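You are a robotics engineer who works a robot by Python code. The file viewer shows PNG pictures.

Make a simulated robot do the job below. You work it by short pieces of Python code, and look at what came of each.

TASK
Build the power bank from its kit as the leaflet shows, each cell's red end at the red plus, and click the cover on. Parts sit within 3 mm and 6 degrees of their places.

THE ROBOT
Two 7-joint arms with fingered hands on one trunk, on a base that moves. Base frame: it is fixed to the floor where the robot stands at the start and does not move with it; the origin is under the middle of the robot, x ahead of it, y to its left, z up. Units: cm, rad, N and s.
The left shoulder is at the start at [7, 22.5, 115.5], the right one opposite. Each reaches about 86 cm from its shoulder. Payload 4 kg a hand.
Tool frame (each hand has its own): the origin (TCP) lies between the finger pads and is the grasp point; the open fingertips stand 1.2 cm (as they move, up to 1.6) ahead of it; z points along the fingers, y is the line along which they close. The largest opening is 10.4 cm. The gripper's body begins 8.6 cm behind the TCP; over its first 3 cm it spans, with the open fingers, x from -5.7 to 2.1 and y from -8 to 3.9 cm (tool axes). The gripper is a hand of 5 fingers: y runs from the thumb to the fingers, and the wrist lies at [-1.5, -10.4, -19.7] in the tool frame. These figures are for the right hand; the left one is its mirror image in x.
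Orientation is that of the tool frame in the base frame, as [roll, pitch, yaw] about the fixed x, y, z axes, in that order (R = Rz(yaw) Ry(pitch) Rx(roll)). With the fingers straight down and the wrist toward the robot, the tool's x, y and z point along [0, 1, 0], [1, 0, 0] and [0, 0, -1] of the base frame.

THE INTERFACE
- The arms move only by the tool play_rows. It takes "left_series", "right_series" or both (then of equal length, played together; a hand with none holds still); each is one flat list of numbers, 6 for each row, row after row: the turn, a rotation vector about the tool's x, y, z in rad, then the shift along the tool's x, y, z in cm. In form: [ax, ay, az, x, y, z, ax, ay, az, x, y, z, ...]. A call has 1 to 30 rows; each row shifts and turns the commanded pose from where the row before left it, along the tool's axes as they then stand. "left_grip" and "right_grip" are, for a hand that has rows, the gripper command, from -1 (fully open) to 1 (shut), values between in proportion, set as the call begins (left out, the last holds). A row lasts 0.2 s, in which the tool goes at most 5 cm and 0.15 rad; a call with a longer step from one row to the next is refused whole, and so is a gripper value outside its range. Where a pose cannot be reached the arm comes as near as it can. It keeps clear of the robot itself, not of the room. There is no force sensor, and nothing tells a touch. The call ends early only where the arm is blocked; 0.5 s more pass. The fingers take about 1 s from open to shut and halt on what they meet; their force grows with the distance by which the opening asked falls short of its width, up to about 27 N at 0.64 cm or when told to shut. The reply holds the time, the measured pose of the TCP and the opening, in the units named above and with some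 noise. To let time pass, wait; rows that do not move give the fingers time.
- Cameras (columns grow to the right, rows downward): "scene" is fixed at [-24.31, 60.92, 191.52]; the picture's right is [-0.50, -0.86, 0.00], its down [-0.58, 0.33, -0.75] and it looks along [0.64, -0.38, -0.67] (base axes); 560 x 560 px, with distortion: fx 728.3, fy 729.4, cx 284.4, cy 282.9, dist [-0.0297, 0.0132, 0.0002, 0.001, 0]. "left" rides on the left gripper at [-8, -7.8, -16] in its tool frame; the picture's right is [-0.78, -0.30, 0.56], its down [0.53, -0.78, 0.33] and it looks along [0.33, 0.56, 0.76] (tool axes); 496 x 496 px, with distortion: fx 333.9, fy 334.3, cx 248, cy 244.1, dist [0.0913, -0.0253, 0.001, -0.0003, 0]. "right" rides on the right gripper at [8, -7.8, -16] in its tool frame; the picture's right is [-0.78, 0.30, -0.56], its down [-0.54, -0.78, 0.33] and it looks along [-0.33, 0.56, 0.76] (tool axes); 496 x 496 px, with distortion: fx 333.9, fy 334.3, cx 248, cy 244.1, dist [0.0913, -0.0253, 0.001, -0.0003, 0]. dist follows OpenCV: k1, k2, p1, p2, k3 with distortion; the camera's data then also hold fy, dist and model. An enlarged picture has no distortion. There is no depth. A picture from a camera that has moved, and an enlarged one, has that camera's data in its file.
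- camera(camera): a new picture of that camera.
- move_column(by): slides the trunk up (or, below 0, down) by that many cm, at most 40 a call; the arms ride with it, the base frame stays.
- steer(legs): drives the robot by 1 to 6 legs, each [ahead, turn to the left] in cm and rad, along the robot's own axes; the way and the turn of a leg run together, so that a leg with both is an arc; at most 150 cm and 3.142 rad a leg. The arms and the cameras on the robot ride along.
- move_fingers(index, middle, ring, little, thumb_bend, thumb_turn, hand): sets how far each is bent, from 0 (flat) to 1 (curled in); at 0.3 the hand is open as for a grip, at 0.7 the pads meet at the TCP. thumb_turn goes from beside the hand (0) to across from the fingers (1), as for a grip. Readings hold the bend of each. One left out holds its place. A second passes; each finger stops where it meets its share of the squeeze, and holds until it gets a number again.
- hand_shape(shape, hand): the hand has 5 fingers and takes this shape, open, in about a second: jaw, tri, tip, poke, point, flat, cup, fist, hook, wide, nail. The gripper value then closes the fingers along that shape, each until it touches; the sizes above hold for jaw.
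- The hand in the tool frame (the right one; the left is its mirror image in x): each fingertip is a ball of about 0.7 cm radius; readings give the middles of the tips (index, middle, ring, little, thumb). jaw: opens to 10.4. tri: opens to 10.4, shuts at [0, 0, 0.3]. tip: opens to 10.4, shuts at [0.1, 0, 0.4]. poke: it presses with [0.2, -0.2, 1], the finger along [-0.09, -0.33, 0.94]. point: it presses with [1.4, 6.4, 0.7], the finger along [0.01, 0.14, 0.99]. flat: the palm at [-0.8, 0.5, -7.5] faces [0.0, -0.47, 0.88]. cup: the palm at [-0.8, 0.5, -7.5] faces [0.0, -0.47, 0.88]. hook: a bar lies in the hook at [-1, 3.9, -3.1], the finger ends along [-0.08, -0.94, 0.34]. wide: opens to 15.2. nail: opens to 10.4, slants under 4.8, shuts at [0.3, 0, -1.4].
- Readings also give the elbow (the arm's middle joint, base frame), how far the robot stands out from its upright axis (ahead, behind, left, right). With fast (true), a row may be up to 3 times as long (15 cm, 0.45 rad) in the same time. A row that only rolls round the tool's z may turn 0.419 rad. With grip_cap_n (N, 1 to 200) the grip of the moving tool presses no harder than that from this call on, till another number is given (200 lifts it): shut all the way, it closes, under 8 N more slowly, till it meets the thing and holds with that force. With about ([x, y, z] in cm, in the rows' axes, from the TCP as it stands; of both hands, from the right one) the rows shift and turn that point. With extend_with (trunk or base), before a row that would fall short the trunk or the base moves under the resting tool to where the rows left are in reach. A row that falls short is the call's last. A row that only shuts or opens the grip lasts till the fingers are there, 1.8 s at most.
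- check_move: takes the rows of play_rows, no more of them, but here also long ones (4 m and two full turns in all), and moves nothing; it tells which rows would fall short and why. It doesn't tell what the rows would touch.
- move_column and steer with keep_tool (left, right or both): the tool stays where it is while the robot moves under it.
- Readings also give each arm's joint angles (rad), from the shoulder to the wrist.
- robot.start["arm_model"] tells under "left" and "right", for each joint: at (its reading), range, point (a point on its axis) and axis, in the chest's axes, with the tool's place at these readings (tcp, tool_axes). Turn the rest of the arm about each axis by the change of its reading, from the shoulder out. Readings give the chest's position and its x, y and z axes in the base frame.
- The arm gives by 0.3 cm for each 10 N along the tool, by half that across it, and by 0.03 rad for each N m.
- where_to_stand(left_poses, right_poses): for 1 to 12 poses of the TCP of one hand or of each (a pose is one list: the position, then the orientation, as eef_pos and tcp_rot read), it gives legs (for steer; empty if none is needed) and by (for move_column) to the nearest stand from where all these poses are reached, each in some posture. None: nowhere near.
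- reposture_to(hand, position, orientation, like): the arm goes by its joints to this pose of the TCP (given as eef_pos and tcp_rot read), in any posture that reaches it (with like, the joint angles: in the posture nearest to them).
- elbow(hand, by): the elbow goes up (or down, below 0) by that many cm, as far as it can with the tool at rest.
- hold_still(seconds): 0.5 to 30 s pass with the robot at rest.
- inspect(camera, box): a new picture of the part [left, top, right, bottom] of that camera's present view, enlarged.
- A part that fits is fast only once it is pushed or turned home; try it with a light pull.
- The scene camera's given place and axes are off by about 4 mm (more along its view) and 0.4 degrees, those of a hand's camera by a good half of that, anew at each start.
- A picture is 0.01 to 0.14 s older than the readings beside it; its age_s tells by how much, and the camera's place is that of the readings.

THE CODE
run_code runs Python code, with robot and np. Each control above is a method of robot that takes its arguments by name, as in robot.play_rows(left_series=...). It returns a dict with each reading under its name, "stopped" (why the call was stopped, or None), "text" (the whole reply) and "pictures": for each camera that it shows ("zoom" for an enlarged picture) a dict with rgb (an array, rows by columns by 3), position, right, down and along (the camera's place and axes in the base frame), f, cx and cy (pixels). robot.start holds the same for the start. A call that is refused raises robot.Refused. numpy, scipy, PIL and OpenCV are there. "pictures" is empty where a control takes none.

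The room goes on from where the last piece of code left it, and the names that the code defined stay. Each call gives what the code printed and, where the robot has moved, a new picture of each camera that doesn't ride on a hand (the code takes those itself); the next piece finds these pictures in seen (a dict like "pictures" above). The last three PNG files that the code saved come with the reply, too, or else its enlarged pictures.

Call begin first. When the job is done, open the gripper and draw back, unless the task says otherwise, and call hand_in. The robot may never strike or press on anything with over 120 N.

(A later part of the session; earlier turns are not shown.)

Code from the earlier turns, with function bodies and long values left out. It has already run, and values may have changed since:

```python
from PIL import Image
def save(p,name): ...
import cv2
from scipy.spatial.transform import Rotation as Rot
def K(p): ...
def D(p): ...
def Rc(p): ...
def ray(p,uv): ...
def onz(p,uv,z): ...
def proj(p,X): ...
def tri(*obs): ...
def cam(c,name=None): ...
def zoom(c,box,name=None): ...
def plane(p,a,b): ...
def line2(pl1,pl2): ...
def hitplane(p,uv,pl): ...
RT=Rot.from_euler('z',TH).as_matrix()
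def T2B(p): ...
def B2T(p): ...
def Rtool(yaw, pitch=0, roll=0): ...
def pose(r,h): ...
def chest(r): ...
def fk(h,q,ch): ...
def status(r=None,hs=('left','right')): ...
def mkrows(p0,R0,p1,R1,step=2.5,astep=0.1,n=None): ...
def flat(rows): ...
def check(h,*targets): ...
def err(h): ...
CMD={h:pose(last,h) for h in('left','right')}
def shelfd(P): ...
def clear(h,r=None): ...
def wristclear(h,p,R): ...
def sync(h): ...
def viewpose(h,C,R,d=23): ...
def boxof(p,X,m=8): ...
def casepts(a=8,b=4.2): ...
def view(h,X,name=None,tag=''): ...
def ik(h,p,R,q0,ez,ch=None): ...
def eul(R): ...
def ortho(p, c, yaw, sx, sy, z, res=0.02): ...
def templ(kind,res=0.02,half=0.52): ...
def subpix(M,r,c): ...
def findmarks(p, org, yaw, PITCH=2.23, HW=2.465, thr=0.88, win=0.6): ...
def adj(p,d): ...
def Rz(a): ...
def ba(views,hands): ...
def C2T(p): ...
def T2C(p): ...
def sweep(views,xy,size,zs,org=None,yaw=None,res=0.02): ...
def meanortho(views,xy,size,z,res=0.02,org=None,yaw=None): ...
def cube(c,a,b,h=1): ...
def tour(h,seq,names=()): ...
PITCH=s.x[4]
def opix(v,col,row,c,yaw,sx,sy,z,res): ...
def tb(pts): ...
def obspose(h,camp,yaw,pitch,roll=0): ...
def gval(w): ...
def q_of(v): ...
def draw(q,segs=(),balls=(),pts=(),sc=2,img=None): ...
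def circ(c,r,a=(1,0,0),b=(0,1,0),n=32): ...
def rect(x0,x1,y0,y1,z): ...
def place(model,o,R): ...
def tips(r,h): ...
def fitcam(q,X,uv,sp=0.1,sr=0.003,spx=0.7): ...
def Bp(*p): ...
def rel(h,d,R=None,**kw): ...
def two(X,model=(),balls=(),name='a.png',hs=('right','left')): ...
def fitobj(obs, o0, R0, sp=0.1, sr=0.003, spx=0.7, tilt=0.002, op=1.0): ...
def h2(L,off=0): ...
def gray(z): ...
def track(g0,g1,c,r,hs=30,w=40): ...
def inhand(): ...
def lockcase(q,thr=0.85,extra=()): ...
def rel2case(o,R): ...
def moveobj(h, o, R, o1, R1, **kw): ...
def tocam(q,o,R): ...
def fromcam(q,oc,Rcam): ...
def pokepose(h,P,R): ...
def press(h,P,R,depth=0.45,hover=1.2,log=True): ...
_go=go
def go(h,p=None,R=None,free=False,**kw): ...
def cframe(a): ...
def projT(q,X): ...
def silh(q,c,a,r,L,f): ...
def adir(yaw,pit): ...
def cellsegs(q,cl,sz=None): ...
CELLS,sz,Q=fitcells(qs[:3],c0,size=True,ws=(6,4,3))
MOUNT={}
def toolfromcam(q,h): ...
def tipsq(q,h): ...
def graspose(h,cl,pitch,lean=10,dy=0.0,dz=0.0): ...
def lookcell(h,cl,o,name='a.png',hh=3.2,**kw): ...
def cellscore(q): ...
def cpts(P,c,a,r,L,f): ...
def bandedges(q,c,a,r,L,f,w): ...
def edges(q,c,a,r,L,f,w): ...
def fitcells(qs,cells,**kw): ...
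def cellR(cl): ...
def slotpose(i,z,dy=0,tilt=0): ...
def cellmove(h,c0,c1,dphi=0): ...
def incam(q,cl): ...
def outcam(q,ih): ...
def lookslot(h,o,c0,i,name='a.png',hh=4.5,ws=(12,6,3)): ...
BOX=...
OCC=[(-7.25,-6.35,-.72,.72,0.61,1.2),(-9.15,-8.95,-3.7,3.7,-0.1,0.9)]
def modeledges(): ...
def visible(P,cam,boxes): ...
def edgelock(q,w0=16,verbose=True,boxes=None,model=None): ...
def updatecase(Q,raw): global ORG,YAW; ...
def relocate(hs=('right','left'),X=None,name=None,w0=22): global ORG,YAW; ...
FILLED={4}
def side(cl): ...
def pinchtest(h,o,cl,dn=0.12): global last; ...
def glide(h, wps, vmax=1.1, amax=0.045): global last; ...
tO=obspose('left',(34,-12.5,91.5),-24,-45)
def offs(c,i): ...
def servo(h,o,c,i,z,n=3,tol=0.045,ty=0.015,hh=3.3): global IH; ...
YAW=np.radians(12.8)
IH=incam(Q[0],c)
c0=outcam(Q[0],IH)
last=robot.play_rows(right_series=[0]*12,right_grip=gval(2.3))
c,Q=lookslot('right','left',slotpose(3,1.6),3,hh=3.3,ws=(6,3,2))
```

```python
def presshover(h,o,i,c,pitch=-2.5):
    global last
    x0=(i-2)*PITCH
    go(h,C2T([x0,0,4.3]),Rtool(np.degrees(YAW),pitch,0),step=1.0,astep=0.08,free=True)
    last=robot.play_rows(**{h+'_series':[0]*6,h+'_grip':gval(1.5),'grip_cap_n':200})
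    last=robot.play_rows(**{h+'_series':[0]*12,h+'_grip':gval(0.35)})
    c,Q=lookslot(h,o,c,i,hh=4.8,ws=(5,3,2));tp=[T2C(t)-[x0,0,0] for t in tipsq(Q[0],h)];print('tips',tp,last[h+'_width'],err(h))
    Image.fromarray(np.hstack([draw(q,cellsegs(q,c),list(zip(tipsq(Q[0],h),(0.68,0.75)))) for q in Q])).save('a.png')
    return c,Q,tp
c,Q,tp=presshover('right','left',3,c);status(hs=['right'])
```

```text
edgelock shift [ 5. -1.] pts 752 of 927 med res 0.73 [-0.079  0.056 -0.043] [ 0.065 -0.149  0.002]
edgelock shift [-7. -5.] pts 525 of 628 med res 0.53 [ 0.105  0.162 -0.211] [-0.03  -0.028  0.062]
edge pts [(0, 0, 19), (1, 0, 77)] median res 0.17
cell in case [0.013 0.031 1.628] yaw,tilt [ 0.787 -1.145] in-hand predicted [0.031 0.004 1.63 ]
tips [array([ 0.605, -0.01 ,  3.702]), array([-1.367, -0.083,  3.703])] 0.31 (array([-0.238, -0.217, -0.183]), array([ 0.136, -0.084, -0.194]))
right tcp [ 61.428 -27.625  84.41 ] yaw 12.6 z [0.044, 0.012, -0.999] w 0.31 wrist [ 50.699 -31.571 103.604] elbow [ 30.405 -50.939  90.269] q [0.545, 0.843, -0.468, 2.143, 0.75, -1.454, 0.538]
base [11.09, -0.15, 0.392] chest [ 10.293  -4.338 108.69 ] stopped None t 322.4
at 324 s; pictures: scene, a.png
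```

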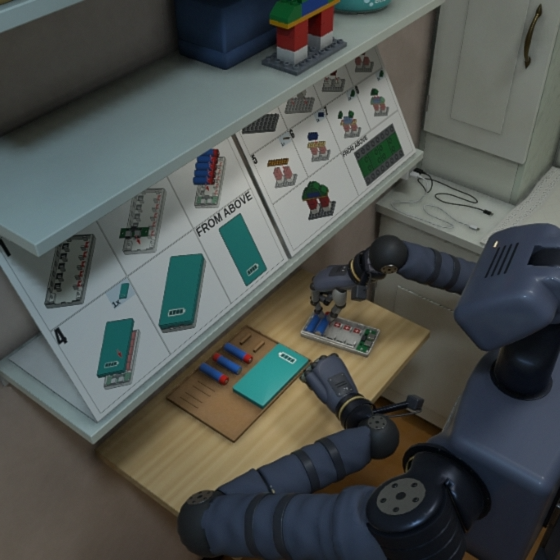

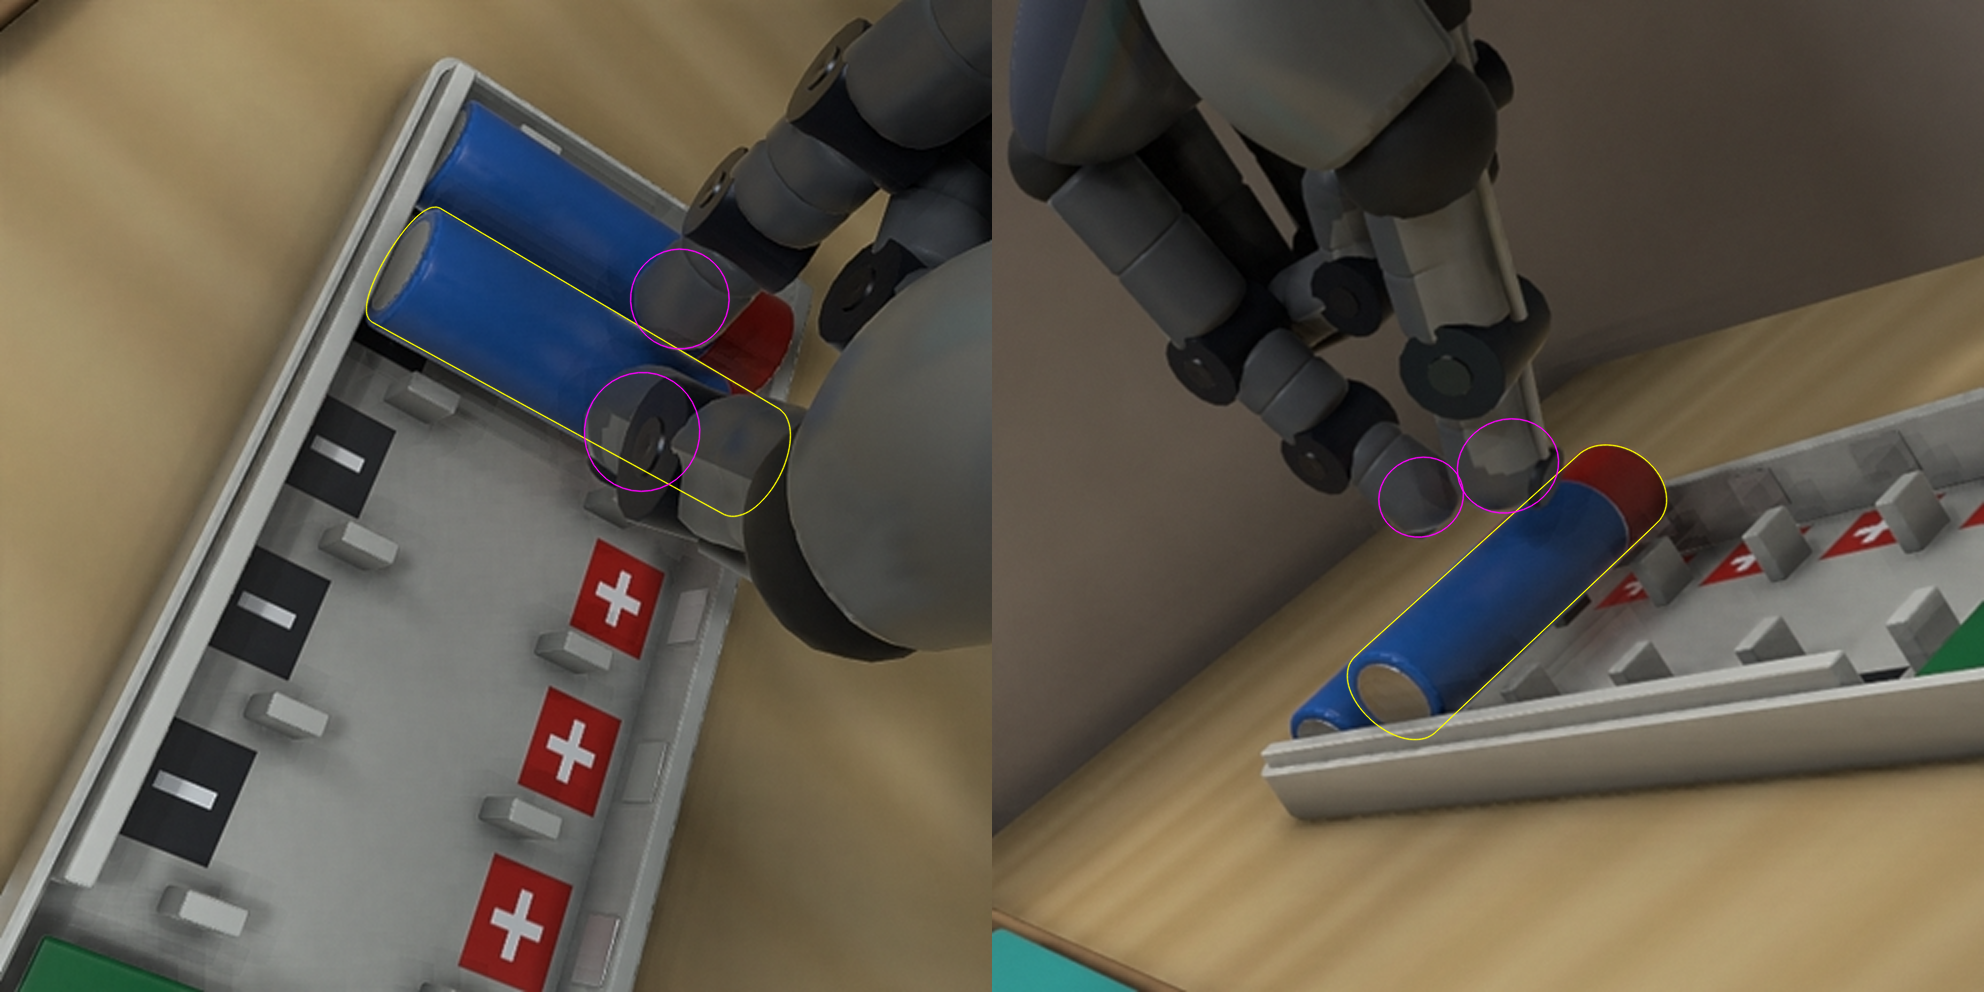

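```python
def presscentre(h,o,i,c,tp,z=3.05):
    m=(tp[0]+tp[1])/2;x0=(i-2)*PITCH
    rel(h,Rz(YAW)@np.array([-m[0]-0.03,-m[1],z-m[2]]),step=0.4)
    c,Q=lookslot(h,o,c,i,hh=4.3,ws=(4,3,2));tp=[T2C(t)-[x0,0,0] for t in tipsq(Q[0],h)];print('tips',tp,last[h+'_width'],err(h))
    return c,Q,tp
def pressdown(h,o,i,tp,past=1.75,emax=0.95):
    global last
    m=(tp[0]+tp[1])/2;e0=err(h)[0][2];tot=0;goal=m[2]-2.87+past
    while tot<goal-0.01:
        d=min(0.25 if tot<goal-0.6 else 0.2,goal-tot);tot+=d
        _go(h,B2T(CMD[h][0])+[0,0,-d]);e,a=err(h);print('%.2f'%tot,e,a,last[h+'_width'],last[h+'_fingertips'][0],last[h+'_fingertips'][4])
        if last['stopped'] or e[2]-e0>emax or np.linalg.norm(e[:2])>0.9: break
    _go(h,B2T(CMD[h][0])+[0,0,1.3],step=0.5)
    go(h,B2T(CMD[h][0])+[0,0,1.7],step=0.8,free=True)
    return lookslot(h,o,slotpose(i,0.88),i,hh=3.3,ws=(5,3,2))
c,Q,tp=presscentre('right','left',3,c,tp)
```

```text
edgelock shift [ 0. -4.] pts 757 of 928 med res 0.72 [0.015 0.195 0.037] [ 0.16  -0.063 -0.008]
edgelock shift [-7. -5.] pts 525 of 630 med res 0.55 [ 0.108  0.17  -0.212] [-0.013 -0.038  0.049]
edge pts [(0, 0, 15), (1, 0, 72)] median res 0.19
cell in case [0.015 0.022 1.619] yaw,tilt [ 0.444 -1.295] in-hand predicted [0.013 0.031 1.628]
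tips [array([0.971, 0.054, 3.091]), array([-1.001, -0.02 ,  3.087])] 0.34 (array([-0.216,  0.065, -0.15 ]), array([ 0.136, -0.084, -0.194]))
at 329 s; pictures: scene, a.png
```

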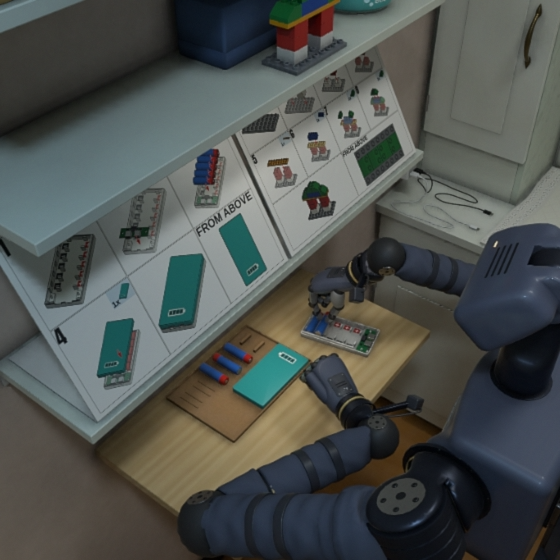

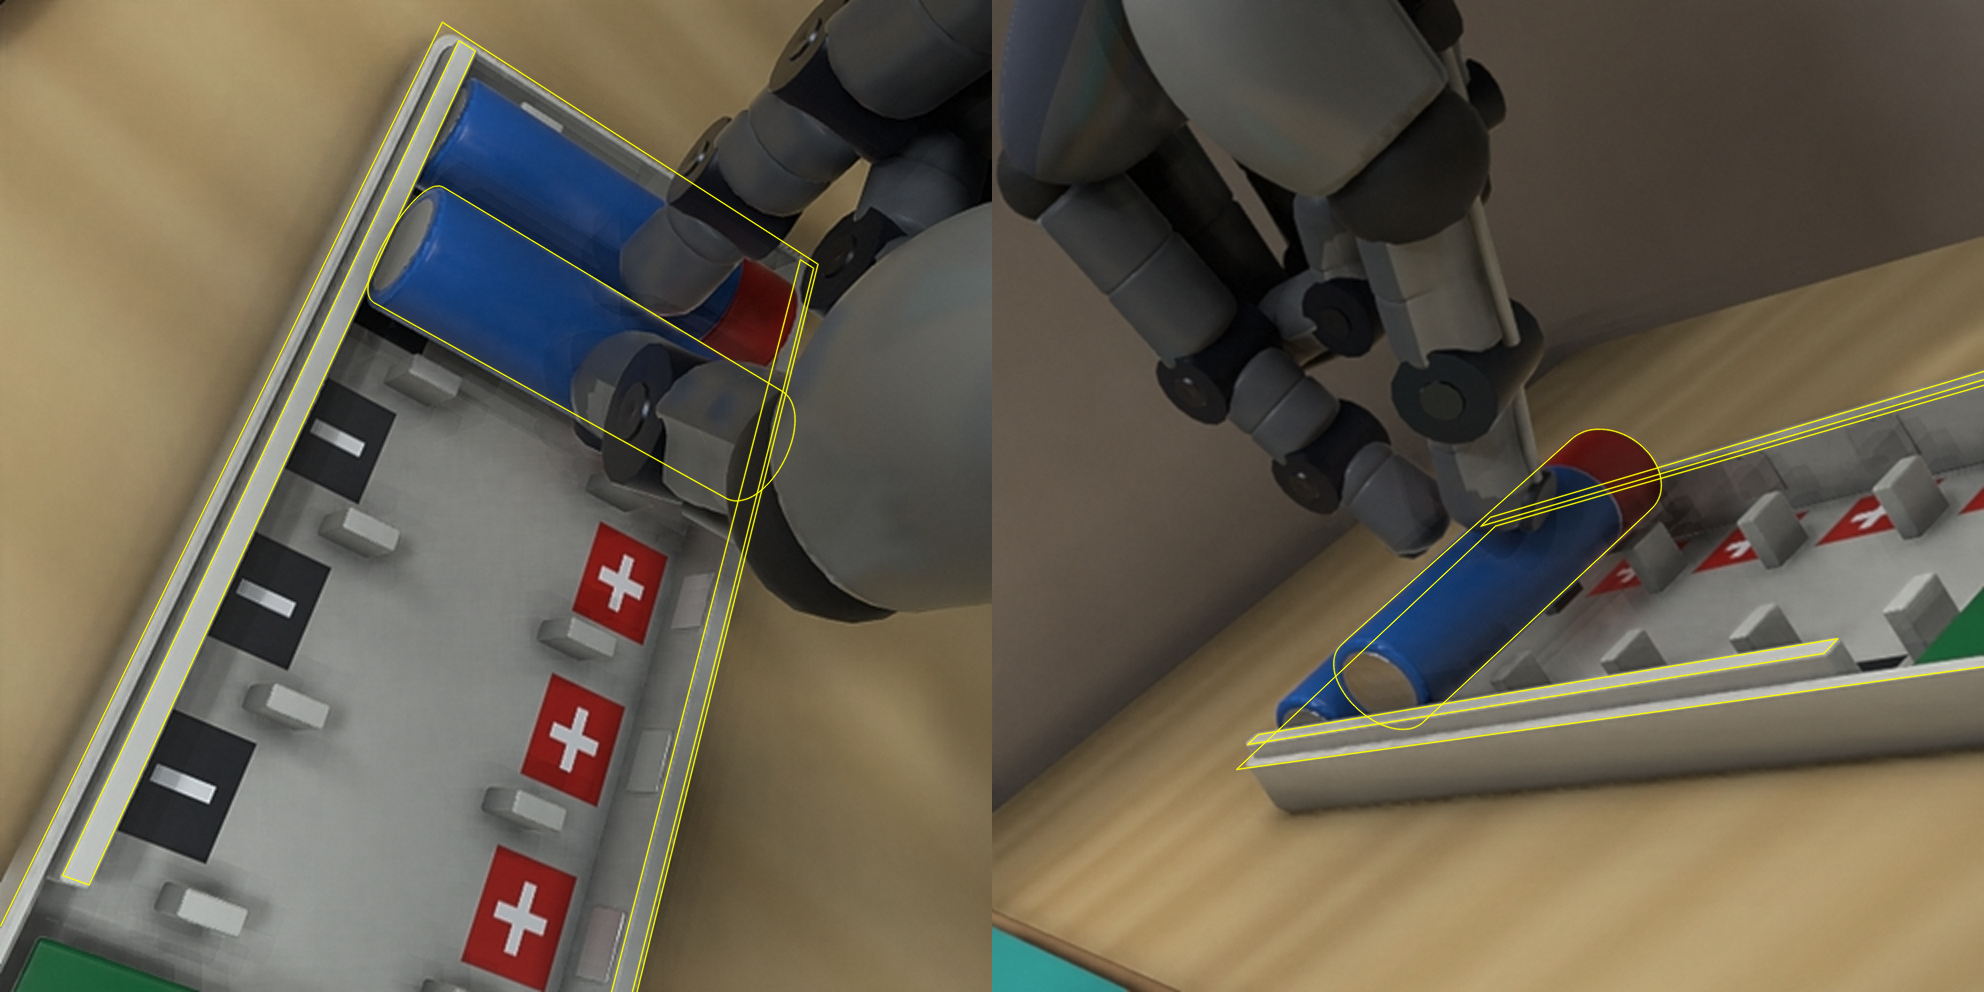

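```python
c,Q=pressdown('right','left',3,tp,emax=1.1)
```

```text
0.25 [-0.152 -0.146 -0.05 ] [ 0.136 -0.084 -0.194] 0.34 [0.1, 0.92, 0.45] [0.02, -1.05, 0.36]
0.50 [-0.258 -0.167 -0.12 ] [ 0.106 -0.209 -0.252] 0.34 [0.1, 0.92, 0.45] [0.02, -1.05, 0.36]
0.75 [-0.138 -0.087  0.01 ] [ 0.106 -0.209 -0.252] 0.52 [0.1, 0.92, 0.45] [0.02, -1.05, 0.36]
1.00 [-0.203 -0.06   0.3  ] [ 0.131 -0.321 -0.252] 0.44 [0.1, 0.92, 0.45] [0.02, -1.05, 0.36]
1.25 [-0.179 -0.211  0.14 ] [ 0.131 -0.321 -0.252] 0.0 [0.1, 0.92, 0.45] [-0.02, -1.03, 0.46]
1.50 [-0.258 -0.113  0.13 ] [ 0.212 -0.42  -0.252] 0.61 [0.1, 0.92, 0.45] [-0.03, -0.97, 0.33]
1.70 [-0.336 -0.145  0.36 ] [ 0.212 -0.42  -0.252] 0.6 [0.1, 0.92, 0.45] [0.04, -0.94, 0.31]
1.90 [-0.318 -0.153  0.53 ] [ 0.281 -0.463 -0.195] 0.6 [0.15, 0.81, 0.3] [0.04, -0.94, 0.31]
1.97 [-0.323 -0.14   0.599] [ 0.169 -0.488 -0.252] 0.6 [0.15, 0.81, 0.3] [0.04, -0.94, 0.31]
edgelock shift [ 0. -4.] pts 757 of 922 med res 0.73 [ 0.04   0.119 -0.002] [-0.007 -0.147 -0.016]
edgelock shift [-7. -6.] pts 519 of 630 med res 0.64 [ 0.091  0.173 -0.233] [-0.02  -0.005  0.054]
edge pts [(0, 0, 38), (1, 0, 55)] median res 0.16
cell in case [ 0.052 -0.01   0.86 ] yaw,tilt [ 0.509 -0.313] in-hand predicted [-0.    0.    0.88]
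at 339 s; pictures: scene, a.png
```

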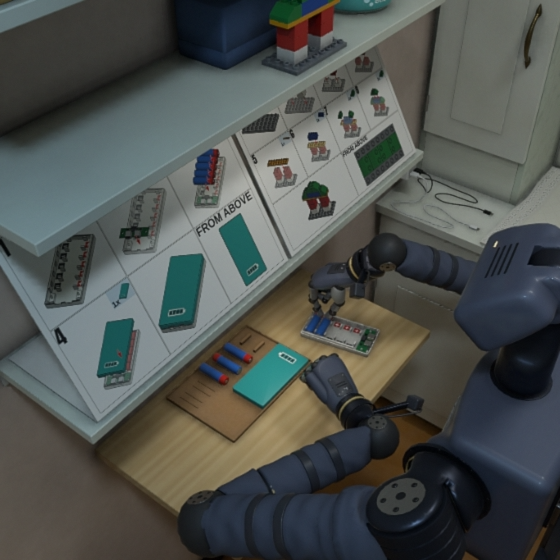

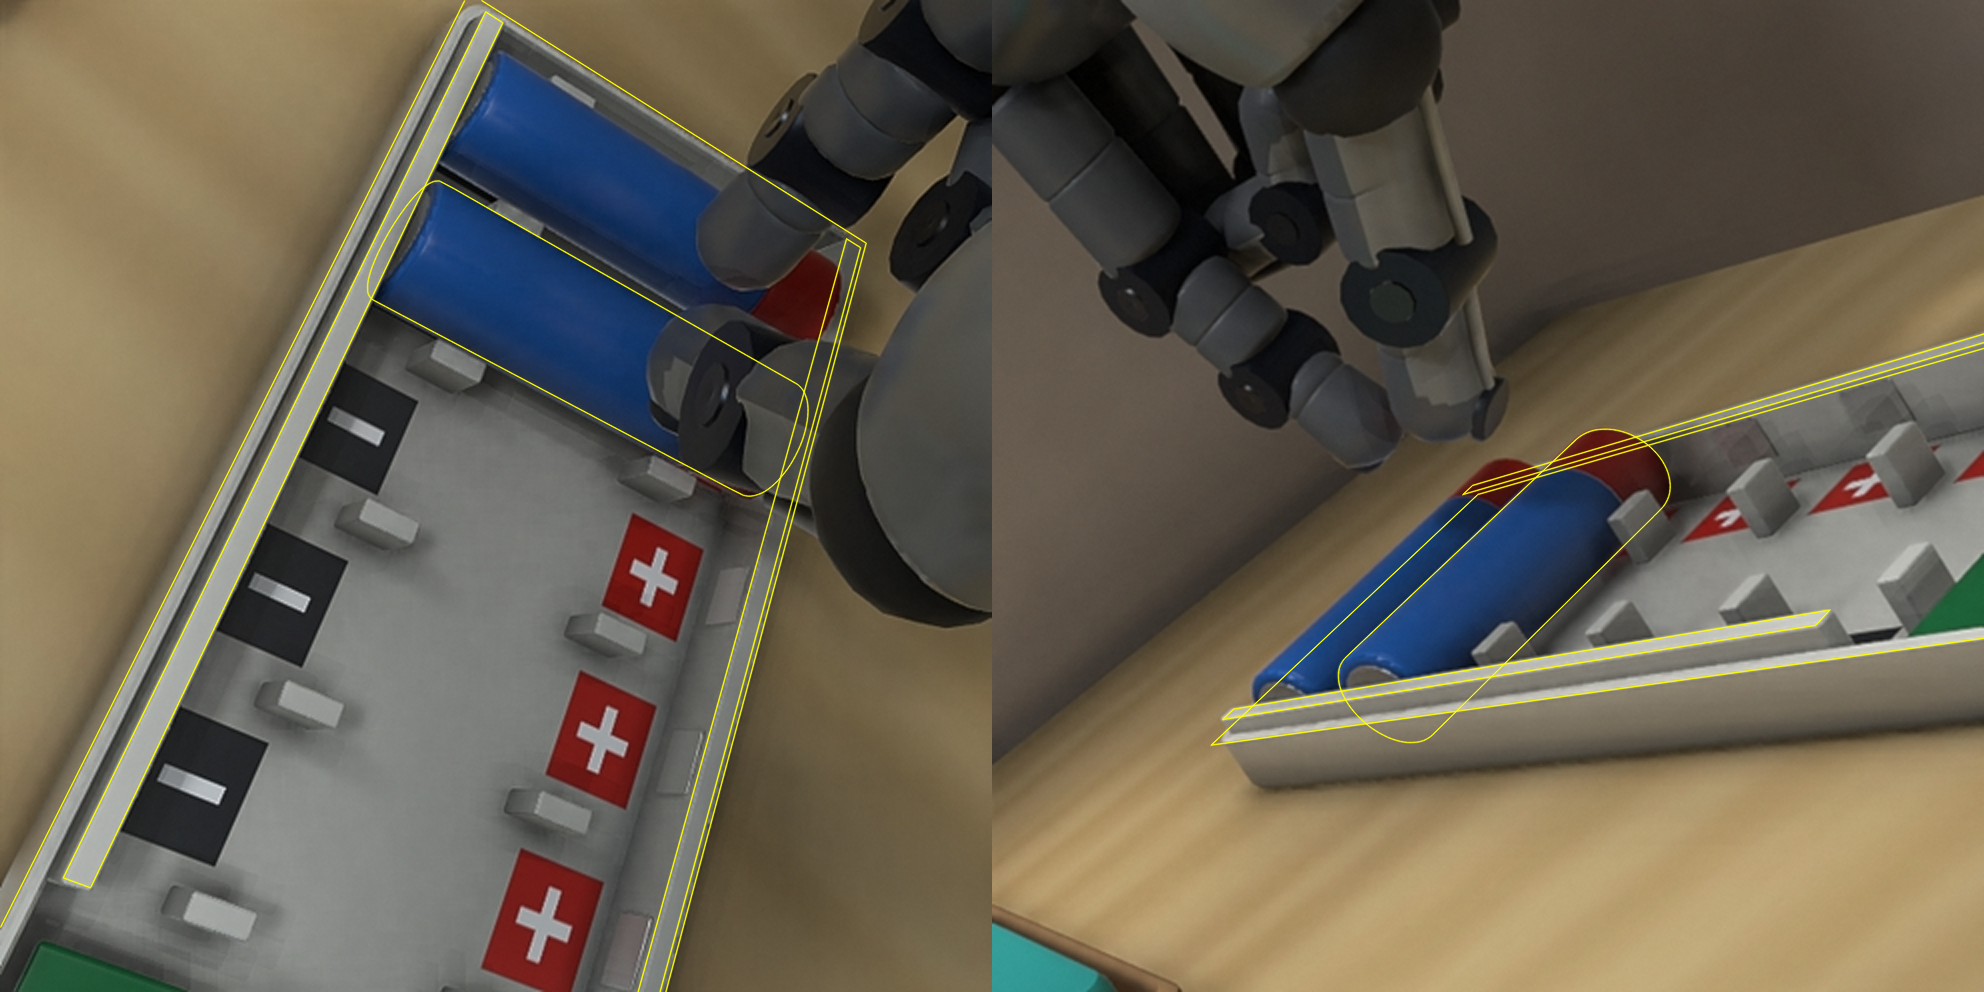

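```python
FILLED.add(3)
print(CELLS[2:],BOX,OCC)
p=seen['scene']
def hit(p,uv,z):
    n=cv2.undistortPoints(np.array([[uv]],float),K(p),D(p))[0,0];d=Rc(p)@np.array([n[0],n[1],1]);o=np.array(p['position']);return B2T(o+d*(z-o[2])/d[2])
print('table corner',hit(p,(431,331),80),hit(p,(310,268),80),'dresser foot',hit(p,(393,400),0),hit(p,(440,420),0))
for z in (70,80,90): print(z,hit(p,(378,205),z),hit(p,(465,250),z))
cl=CELLS[4];pG,RG=graspose('left',cl,8,lean=12)
print(pG,wristclear('left',pG,RG))
RS=Rtool(np.degrees(YAW),-22,12);pS=C2T([0,0,2.2])
print(check('left',(np.array([55,0,88]),Rtool(-45,-20,5)),(pG+[0,0,3],RG),(pG,RG),(pG+[0,0,3],RG),(np.array([62,-15,85]),Rtool(-40,-10,12)),(pS+[0,0,2],RS),(pS,RS)))
```

```text
[[ 71.511  -3.066  81.343   3.147  -0.   ]
 [ 71.172  -6.729  81.334   0.     -0.002]
 [ 71.281 -10.337  81.32    3.143  -0.001]] [(-5.7, 5.75, 3.32, 3.62, 0, 1.22), (-5.7, 5.75, -3.62, -3.32, 0, 1.22), (-5.7, -5.3999999999999995, 1.4100000000000001, 2.19, 0, 0.85), (-5.7, -5.3999999999999995, -2.19, -1.4100000000000001, 0, 0.85), (-3.48, -3.18, 1.4100000000000001, 2.19, 0, 0.85), (-3.48, -3.18, -2.19, -1.4100000000000001, 0, 0.85), (-1.26, -0.9600000000000001, 1.4100000000000001, 2.19, 0, 0.85), (-1.26, -0.9600000000000001, -2.19, -1.4100000000000001, 0, 0.85), (0.9600000000000001, 1.26, 1.4100000000000001, 2.19, 0, 0.85), (0.9600000000000001, 1.26, -2.19, -1.4100000000000001, 0, 0.85), (3.18, 3.48, 1.4100000000000001, 2.19, 0, 0.85), (3.18, 3.48, -2.19, -1.4100000000000001, 0, 0.85), (5.3999999999999995, 5.7, 1.4100000000000001, 2.19, 0, 0.85), (5.3999999999999995, 5.7, -2.19, -1.4100000000000001, 0, 0.85), (-8.9, 5.85, 3.7, 3.9, -0.1, 0.9), (-8.9, 5.85, -3.9, -3.7, -0.1, 0.9), (5.88, 6.08, -3.7, 3.7, -0.1, 0.9), (-8.42, -6.27, -3.38, 3.38, 0.49, 0.61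), (-8.83, -7.465, 0.45, 1.73, 0.61, 1.27), (-8.83, -7.465, -1.73, -0.45, 0.61, 1.27), (-8.9, -8.63, 3.11, 3.63, 0, 1.22), (-8.9, -8.63, -3.63, -3.11, 0, 1.22)] [(-7.25, -6.35, -0.72, 0.72, 0.61, 1.2), (-9.15, -8.95, -3.7, 3.7, -0.1, 0.9)]
table corner [ 42.103 -40.705  80.   ] [ 74.85  -41.909  80.   ] dresser foot [ 66.068 -80.601   0.   ] [ 49.514 -82.667   0.   ]
70 [ 82.064 -85.641  70.   ] [ 53.054 -82.214  70.   ]
80 [ 75.4   -73.197  80.   ] [ 48.777 -70.052  80.   ]
90 [ 68.736 -60.753  90.   ] [ 44.501 -57.89   90.   ]
[ 71.208 -10.385  81.659] (array([ 68.572,  -2.813, 102.498]), 5.502316531827643)
left hand would fall short: row 15, 16, 17 (row 15: the arm would meet the robot's body; short by 0.6 cm and 0.052 rad; no clear posture reaches the last pose from here; it does with the tool turned by [-0.401, -0.279, -0.192] rad about the base axes; with extend_with the robot looks for a place from which the rows are in reach)
left fingertips at the last pose, as now bent (base frame): [[64.7, -5.8, 87.3], [63.6, -4.7, 87.5], [62.4, -4.0, 88.1], [61.5, -3.2, 88.8], [68.1, -4.1, 84.3]]
at 339 s; pictures: scene
```

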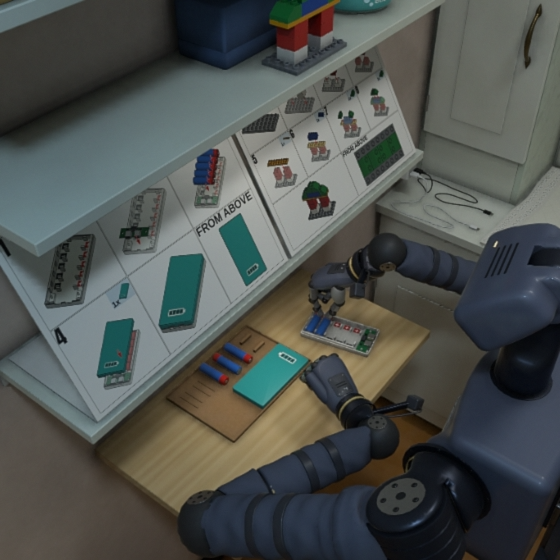

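```python
def predpx(h,t,X):
    p,R=T2B(t[0]),t[1];pos=p+R@MOUNT[h][0];Rcam=R@MOUNT[h][1]
    C=(np.array([T2B(x) for x in X])-pos)@Rcam
    return (C[:,:2]/C[:,2:]*334+[248,244]).round(0).tolist(),np.linalg.norm(C,axis=1).round(1).tolist()
print('left tO',tO[0],predpx('left',tO,[C2T([0,0,1]),C2T([-4.4,0,1])]))
for cp,yw,pt in [((43,-52,91.5),49,-45),((40,-49,92),40,-45),((38,-46,92),33,-45)]:
    t=obspose('right',cp,yw,pt);print(t[0],'case',T2C(t[0]),wristclear('right',*t),predpx('right',t,[C2T([0,0,1]),C2T([-4.4,0,1]),CELLS[4][:3]]))
    print(check('right',(C2T([2.2,-2,6]),CMD['right'][1]),t))
```

```text
left tO [ 52.628 -12.037  85.702] ([[423.0, 202.0], [473.0, 191.0]], [31.3, 28.5])
[ 60.079 -44.547  85.702] case [ -3.124 -16.362   5.409] (array([ 47.247, -61.595,  92.278]), 17.43407078144108) ([[76.0, 211.0], [26.0, 201.0], [103.0, 166.0]], [30.7, 27.9, 51.2])
every row is in reach
right fingertips at the last pose, as now bent (base frame): [[72.7, -17.2, 85.8], [72.1, -21.7, 88.6], [73.5, -23.1, 88.8], [74.3, -24.0, 89.3], [72.3, -18.6, 84.5]]
[ 58.034 -44.311  86.202] case [ -5.065 -15.678   5.909] (array([ 42.694, -59.141,  92.778]), 19.187172785461183) ([[68.0, 216.0], [21.0, 213.0], [74.0, 153.0]], [30.5, 27.2, 50.6])
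every row is in reach
right fingertips at the last pose, as now bent (base frame): [[70.8, -17.8, 86.3], [69.6, -22.2, 89.1], [70.7, -23.7, 89.3], [71.4, -24.7, 89.8], [70.3, -19.1, 85.0]]
[ 56.471 -43.544  86.202] case [ -6.419 -14.584   5.909] (array([ 39.438, -56.394,  92.778]), 21.161053417650038) ([[67.0, 219.0], [25.0, 221.0], [53.0, 142.0]], [29.9, 26.3, 49.7])
every row is in reach
right fingertips at the last pose, as now bent (base frame): [[69.2, -17.7, 86.3], [67.4, -21.9, 89.1], [68.3, -23.6, 89.3], [68.9, -24.7, 89.8], [68.5, -19.0, 85.0]]
at 339 s; pictures: scene
```

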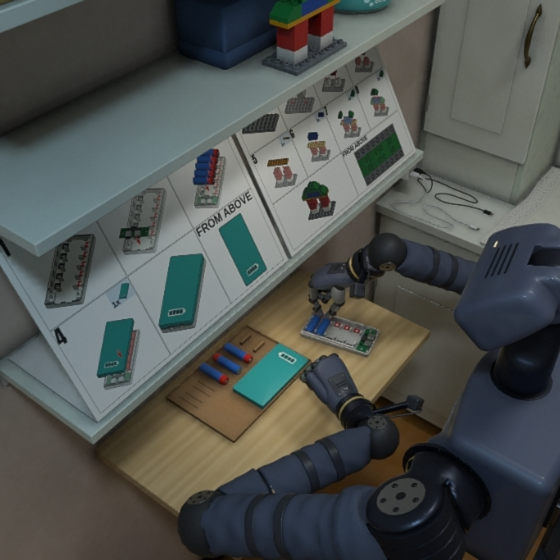

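```python
tOR=obspose('right',(43,-52,91.5),49,-45)
go('right',C2T([2.2,-2,6]),step=1.5)
go('right',*tOR,step=2.5,astep=0.1,free=True)
last=robot.hand_shape(shape='fist',hand='right')
status(hs=['right']);print(clear('right'))
path=[(np.array([55,0,88]),Rtool(-45,-20,5)),(pG+[0,0,3],RG),(pG,RG),(pG+[0,0,3],RG),(np.array([62,-15,85]),Rtool(-40,-10,12)),(pS+[0,0,2],RS),(pS,RS)]
print(check('left',*path))
p=cam('right','a.png')
```

```text
right tcp [ 60.023 -44.923  85.56 ] yaw 48.8 z [0.469, 0.536, -0.702] w 0.01 wrist [ 47.074 -61.907  92.033] elbow [ 17.891 -52.247  87.584] q [-0.058, 0.857, 0.361, 1.531, 2.173, -1.164, -1.309]
base [11.09, -0.15, 0.392] chest [ 10.39   -4.314 108.73 ] stopped None t 343.7
17.7
left hand would fall short: row 15, 16, 17 (row 15: the arm would meet the robot's body; short by 0.6 cm and 0.052 rad; no clear posture reaches the last pose from here; it does with the tool turned by [-0.401, -0.279, -0.192] rad about the base axes; with extend_with the robot looks for a place from which the rows are in reach)
left fingertips at the last pose, as now bent (base frame): [[64.7, -5.8, 87.3], [63.6, -4.7, 87.5], [62.4, -4.0, 88.1], [61.5, -3.2, 88.8], [68.1, -4.1, 84.3]]
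at 344 s; pictures: scene, a.png
```

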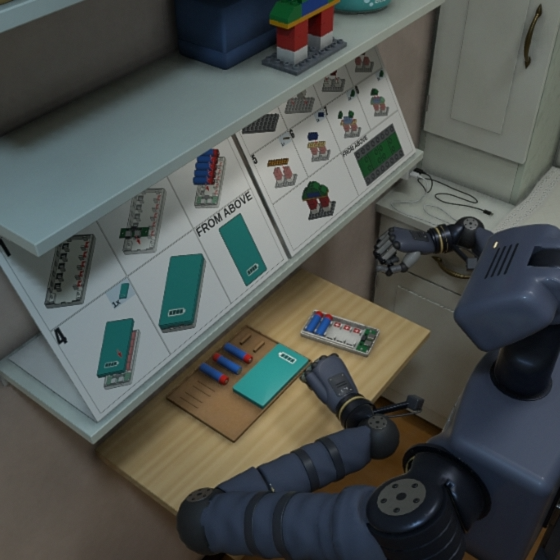

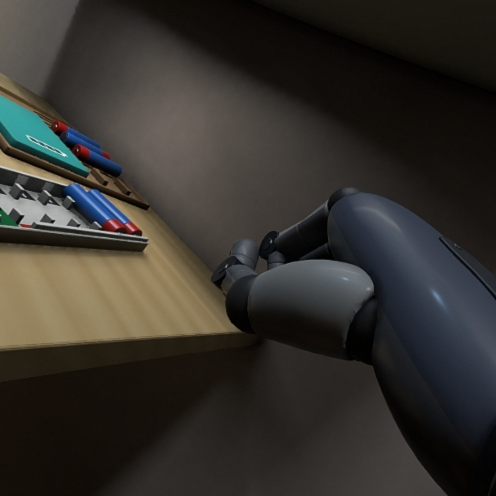

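```python
def pl(p,R): return T2B(p).tolist()+Rot.from_matrix(R).as_euler('xyz').tolist()
L=[pl(pG,RG),pl(*graspose('left',CELLS[2],0,12)),pl(pS,RS),pl(C2T([-4.44,0,2.2]),Rtool(12.8,-8,12)),pl(C2T([-2.2,0,2.2]),RS),pl(C2T([0,0,3]),Rtool(12.8,-2.5,0))]
r=robot.where_to_stand(left_poses=L,right_poses=[pl(*tOR)]);print(r['text'])
for pt,ln in [(-22,6),(-22,0),(-15,6),(-8,6),(-2.5,0)]:
    RS_=Rtool(12.8,pt,ln)
    print(pt,ln,check('left',(np.array([55,0,88]),Rtool(-45,-20,5)),(pG+[0,0,3],RG),(np.array([62,-15,85]),Rtool(-40,-10,ln)),(pS+[0,0,2],RS_),(pS,RS_)).split('\n')[0])
print({k:v for k,v in last.items() if 'stands' in k or 'out' in k})
```

```text
legs: [[0.0, -1.107], [16.77, 0.0], [0.0, 1.107]]
by: -10.0
-22 6 left hand would fall short: row 14, 15 (row 14: the arm would meet the robot's body; short by 2.9 cm and 0.209 rad; no clear posture reaches the last pose from here; it does with the tool turned by [-0.401, -0.279, -0.192] rad about the base axes; with extend_with the robot looks for a place from which the rows are in reach)
-22 0 left hand would fall short: row 14, 15 (row 14: the arm can't take that pose from this posture; short by 2.0 cm and 0.14 rad; no clear posture reaches the last pose from here; it does with the tool turned by [-0.244, 0.052, -0.07] rad about the base axes; with extend_with the robot looks for a place from which the rows are in reach)
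-15 6 left hand would fall short: row 14, 15 (row 14: the arm would meet the robot's body; short by 2.7 cm and 0.209 rad; no clear posture reaches the last pose from here; it does with the tool turned by [-0.419, -0.297, -0.14] rad about the base axes; with extend_with the robot looks for a place from which the rows are in reach)
-8 6 left hand would fall short: row 14, 15 (row 14: the arm would meet the robot's body; short by 2.5 cm and 0.192 rad; no clear posture reaches the last pose from here; it does with the tool turned by [-0.419, -0.297, -0.07] rad about the base axes; with extend_with the robot looks for a place from which the rows are in reach)
-2.5 0 left hand would fall short: row 14, 15 (row 14: the arm would meet the robot's body; short by 1.3 cm and 0.087 rad; no clear posture reaches the last pose from here; it does with the tool turned by [-0.209, -0.157, -0.017] rad about the base axes; with extend_with the robot looks for a place from which the rows are in reach)
{'stands out': [53.2, 27.0, 38.2, 63.5]}
at 344 s; pictures: scene
```

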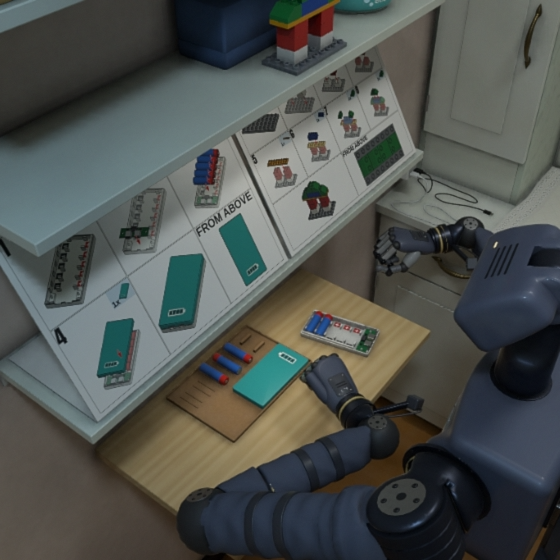

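```python
CH=B2T(last['chest position']);print(CH)
def emu(t,du,dv,dth,dz=0):
    Rm=Rz(np.radians(-dth));p=CH+Rm@(np.array(t[0],float)-CH-[du,dv,dz]);return p,RT@Rm@RT.T@t[1]
RS0=Rtool(12.8,-8,12);pS0=C2T([-4.44,0,2.2])
def trial(du,dv,dth,dz=0):
    E=lambda p,R:emu((p,R),du,dv,dth,dz)
    t=check('left',E(np.array([55,0,88]),Rtool(-45,-20,5)),E(pG+[0,0,3],RG),E(pG,RG),E(np.array([62,-15,85]),Rtool(-40,-10,12)),E(pS+[0,0,2],RS),E(pS,RS),E(C2T([-2.2,0,2.2]),RS),E(pS0,RS0)).split('\n')[0]
    print((du,dv,dth,dz),t[:150])
for a in [(0,0,-15,0),(0,0,-30,0),(0,0,-45,0),(0,0,-20,-6),(0,-8,0,0),(0,-15,0,0),(0,-20,0,0),(0,-10,-15,0),(0,-15,-15,0),(3,-3,-35,0),(-8,0,-10,0),(0,-15,0,-6)]: trial(*a)
```

```text
[ 10.39   -4.314 108.73 ]
(0, 0, -15, 0) left hand would fall short: row 2, 3, 4 (row 2: joint 4 at its end (1 is at the shoulder); short by 5.0 cm and 0.087 rad; another posture of the arm r
(0, 0, -30, 0) left hand would fall short: row 2, 3, 4, 5, 6, 7, 8 (row 2: joint 4 at its end (1 is at the shoulder); short by 4.2 cm and 0.07 rad; another posture o
(0, 0, -45, 0) left hand would fall short: row 2, 3, 4, 5, 6, 7, 8, 9, 10, 11, 12, 13, 14, 15, 16, 17 (row 2: joint 4 at its end (1 is at the shoulder); short by 5.7
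(0, 0, -20, -6) left hand would fall short: row 2, 3, 4, 5, 6 (row 2: joint 4 at its end (1 is at the shoulder); short by 5.4 cm and 0.087 rad; another posture of the
(0, -8, 0, 0) left hand would fall short: row 17, 18, 19 (row 17: the arm would meet the robot's body; short by 1.7 cm and 0.0 rad; the last pose is in reach with t
(0, -15, 0, 0) every row is in reach
(0, -20, 0, 0) every row is in reach
(0, -10, -15, 0) left hand would fall short: row 2, 3, 4, 5, 6, 7 (row 2: joint 4 at its end (1 is at the shoulder); short by 3.2 cm and 0.035 rad; another posture of 
(0, -15, -15, 0) left hand would fall short: row 2, 3, 4, 5, 6, 7 (row 2: joint 4 at its end (1 is at the shoulder); short by 5.4 cm and 0.07 rad; another posture of t
(3, -3, -35, 0) left hand would fall short: row 2, 3, 4, 5, 6, 7, 8, 9, 10, 11, 12, 13, 14, 15 (row 2: joint 4 at its end (1 is at the shoulder); short by 7.1 cm and 
(-8, 0, -10, 0) left hand would fall short: row 16, 17, 18, 19 (row 16: the arm would meet the robot's body; short by 0.9 cm and 0.07 rad; no clear posture reaches th
(0, -15, 0, -6) left hand would fall short: row 2, 3, 4 (row 2: joint 4 at its end (1 is at the shoulder); short by 2.8 cm and 0.052 rad; another posture of the arm r
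at 344 s; pictures: scene
```

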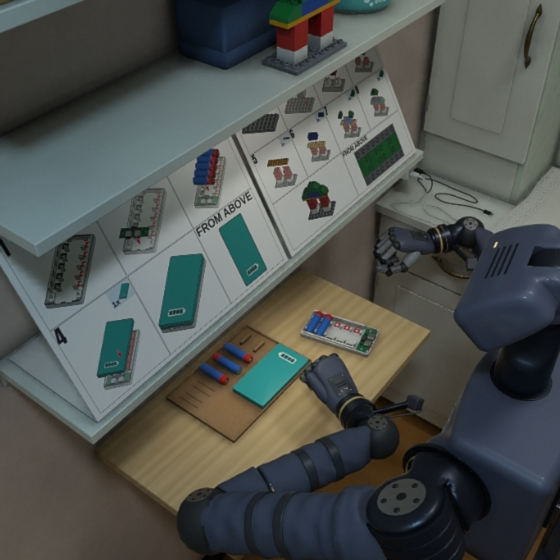

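```python
pG2,RG2=graspose('left',CELLS[2],-2.5,12)
def trial(du,dv,dth,dz=0):
    E=lambda p,R:emu((p,R),du,dv,dth,dz)
    t=check('left',E(np.array([66,-8,86]),Rtool(-50,-10,8)),E(pG+[0,0,3],RG),E(pG,RG),E(pG2,RG2),E(np.array([64,-18,85]),Rtool(-40,-10,12)),E(pS+[0,0,2],RS),E(pS,RS),E(pS,Rtool(18,-26,15)),E(C2T([-2.2,0,2.2]),RS),E(C2T([-2.2,0,2.2]),Rtool(18,-26,15)),E(C2T([-2.2,0,2.2]),Rtool(12.8,-2.5,0))).split('\n')[0]
    print((du,dv,dth,dz),t[:190])
for a in [(0,0,-10,0),(0,0,-15,0),(0,0,-20,0),(0,0,-25,0),(0,0,-30,0)]: trial(*a)
for dth in(-20,-25):
    print(check('right',emu(tOR,0,0,dth)).split('\n')[0])
```

```text
(0, 0, -10, 0) left hand would fall short: row 15, 16, 17, 18, 19, 20 (row 15: the arm would meet the robot's body; short by 0.8 cm and 0.07 rad; another posture of the arm reaches the last pose; with exte
(0, 0, -15, 0) left hand would fall short: row 17, 19, 20 (row 17: the arm would meet the robot's body; short by 0.1 cm and 0.087 rad; another posture of the arm reaches the last pose; with extend_with the
(0, 0, -20, 0) every row is in reach
(0, 0, -25, 0) every row is in reach
(0, 0, -30, 0) every row is in reach
every row is in reach
every row is in reach
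at 344 s; pictures: scene
```

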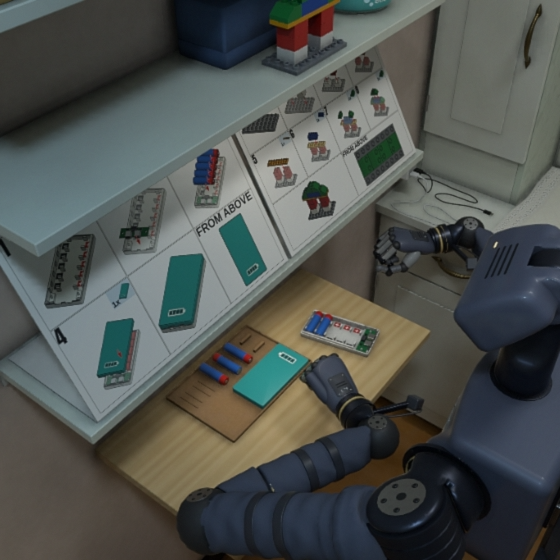

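```python
go('left',np.array([64,-6,87.]),Rtool(-50,-25,8),free=True)
status(hs=['left'])
last=robot.steer(legs=[[0,-0.39]],keep_tool='both');print(last['text'][:300])
status();print(err('left'),err('right'),clear('left'),clear('right'))
```

```text
left tcp [64.24  -6.288 87.07 ] yaw -50.1 z [0.375, -0.235, -0.897] w 9.6 wrist [ 51.819   6.811 100.498] elbow [ 45.126  36.114 108.337] q [1.571, 0.634, -1.847, 2.028, 0.346, -0.654, 1.208]
base [11.09, -0.15, 0.392] chest [ 10.298  -4.275 108.86 ] stopped None t 345.4
clock: 349.4
left_eef_pos: [61.59, 19.04, 87.0]
left_tcp_rot: [2.704, -0.122, 1.144]
left_width: 9.6
left_shape: fist
left_bend: [1.0, 1.0, 1.0, 1.0, 0.85, 0.84]
left_fingertips: [[-0.61, -0.52, -5.84], [1.01, -0.73, -5.76], [2.34, -0.99, -6.13], [3.73, -0.99, -6.72], [-2.03, 1.85, -1.97]]
left_join
left tcp [64.167 -6.203 87.   ] yaw -50.4 z [0.369, -0.236, -0.899] w 9.6 wrist [ 51.878   6.653 100.531] elbow [ 49.304  36.658 108.147] q [1.585, 1.218, -1.909, 2.347, 0.223, -0.78, 1.272]
right tcp [ 60.026 -44.892  85.56 ] yaw 48.5 z [0.468, 0.533, -0.705] w 0.01 wrist [ 46.912 -61.972  91.993] elbow [ 18.495 -50.502  86.93 ] q [0.632, 0.557, -0.271, 1.248, 1.967, -1.239, -1.288]
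base [11.08, 0.2, 0.001] chest [ 10.373  -4.328 108.61 ] stopped None t 349.4
(array([ 0.167, -0.203,  0.   ]), array([-0.071,  0.284, -0.535])) (array([-0.053, -0.344, -0.142]), array([ 0.213, -0.034, -0.413])) 2.5 17.8
at 349 s; pictures: scene
```

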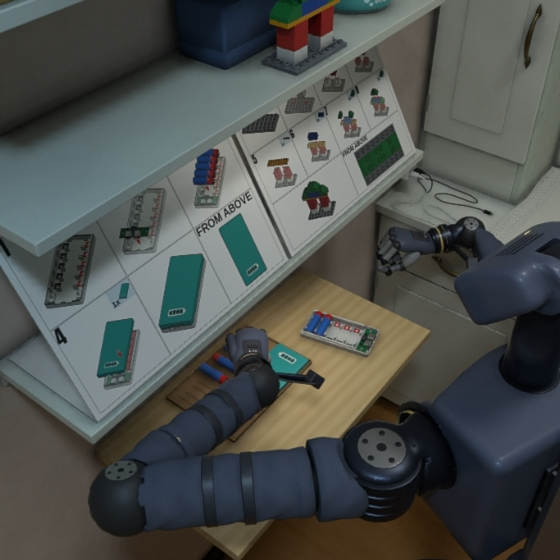

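```python
last=robot.elbow(hand='left',by=-15);status(hs=['left']);print(clear('left'))
sync('left');sync('right')
last=robot.hand_shape(shape='tip',hand='left')
last=robot.play_rows(left_series=[0]*12,left_grip=gval(2.05));print(last['left_width'],last['left_fingertips'])
for cp,yw,pt in [((42,-26,92),14,-45),((45,-30,93),22,-45)]:
    t=obspose('right',cp,yw,pt);print(t[0],'case',T2C(t[0]),wristclear('right',*t),predpx('right',t,[CELLS[4][:3],CELLS[2][:3]]))
    print(check('right',t).split('\n')[0])
```

```text
left tcp [64.174 -6.184 86.99 ] yaw -50.4 z [0.369, -0.235, -0.899] w 9.6 wrist [ 51.884   6.703 100.559] elbow [44.598 36.066 93.515] q [0.447, 1.044, -0.609, 2.347, 0.464, -0.958, 0.634]
base [11.07, 0.2, 0.001] chest [ 10.382  -4.332 108.65 ] stopped None t 351.7
8.0
1.94 [[0.04, 1.69, 0.38], [0.94, -0.3, -4.67], [2.5, -0.76, -5.55], [3.57, -0.82, -6.16], [0.11, -1.71, 0.28]]
[ 60.265 -29.691  86.202] case [ 0.349 -1.916  5.909] (array([ 39.976, -36.296,  92.778]), 20.816228553030378) ([[32.0, 176.0], [-41.0, 122.0]], [34.7, 38.6])
every row is in reach
[ 63.601 -31.113  87.202] case [ 3.287 -4.042  6.909] (array([ 44.428, -40.477,  93.778]), 17.403876913288446) ([[20.0, 184.0], [-42.0, 133.0]], [34.6, 39.3])
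every row is in reach
at 355 s; pictures: scene
```

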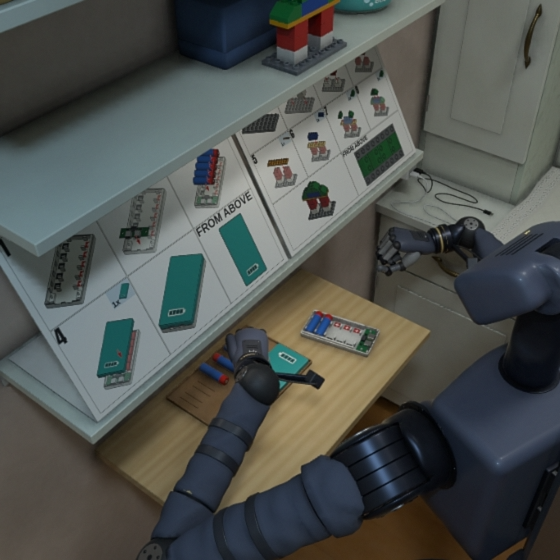

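```python
cl=CELLS[4].copy();pG,RG=graspose('left',cl,8,lean=12)
print(check('left',(pG+[0,0,3.5],RG)).split('\n')[0],wristclear('left',pG+[0,0,3.5],RG))
go('left',pG+[-2,1,4.0],Rtool(-70,-8,11),step=1.5,astep=0.08);status(hs=['left']);print(clear('left'))
if clear('left')>3:
    go('left',pG+[0,0,2.4],RG,step=1,astep=0.08,free=True);status(hs=['left']);print(clear('left'),err('left'))
    cl1,tp,Q=lookcell('left',cl,'right')
```

```text
every row is in reach (array([ 68.572,  -2.813, 105.998]), 2.002316531827643)
left tcp [69.244 -9.508 85.6  ] yaw -70.1 z [0.228, -0.062, -0.972] w 1.98 wrist [ 62.587   2.057 103.655] elbow [51.17  29.714 95.309] q [0.86, 0.885, -0.82, 1.951, 1.028, -1.08, -0.01]
base [11.07, 0.2, 0.001] chest [ 10.382  -4.332 108.64 ] stopped None t 356.5
4.3
left tcp [ 71.355 -10.5    84.11 ] yaw -90.1 z [0.208, 0.138, -0.968] w 1.98 wrist [ 68.676  -2.852 105.004] elbow [54.768 23.757 97.041] q [1.061, 0.719, -0.944, 1.649, 1.251, -1.318, -0.504]
base [11.07, 0.2, 0.001] chest [ 10.393  -4.358 108.64 ] stopped None t 358.0
3.0 (array([ 0.147, -0.115,  0.051]), array([ 0.163,  0.016, -0.169]))
edge pts [(0, 0, 119), (1, 0, 66)] median res 0.20
cell [ 71.164 -10.182  81.347] [180.18  -0.05] tips (axial,side,up) [array([-0.237,  1.77 ,  2.269]), array([-0.19 , -1.682,  2.851])]
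at 358 s; pictures: scene, a.png
```

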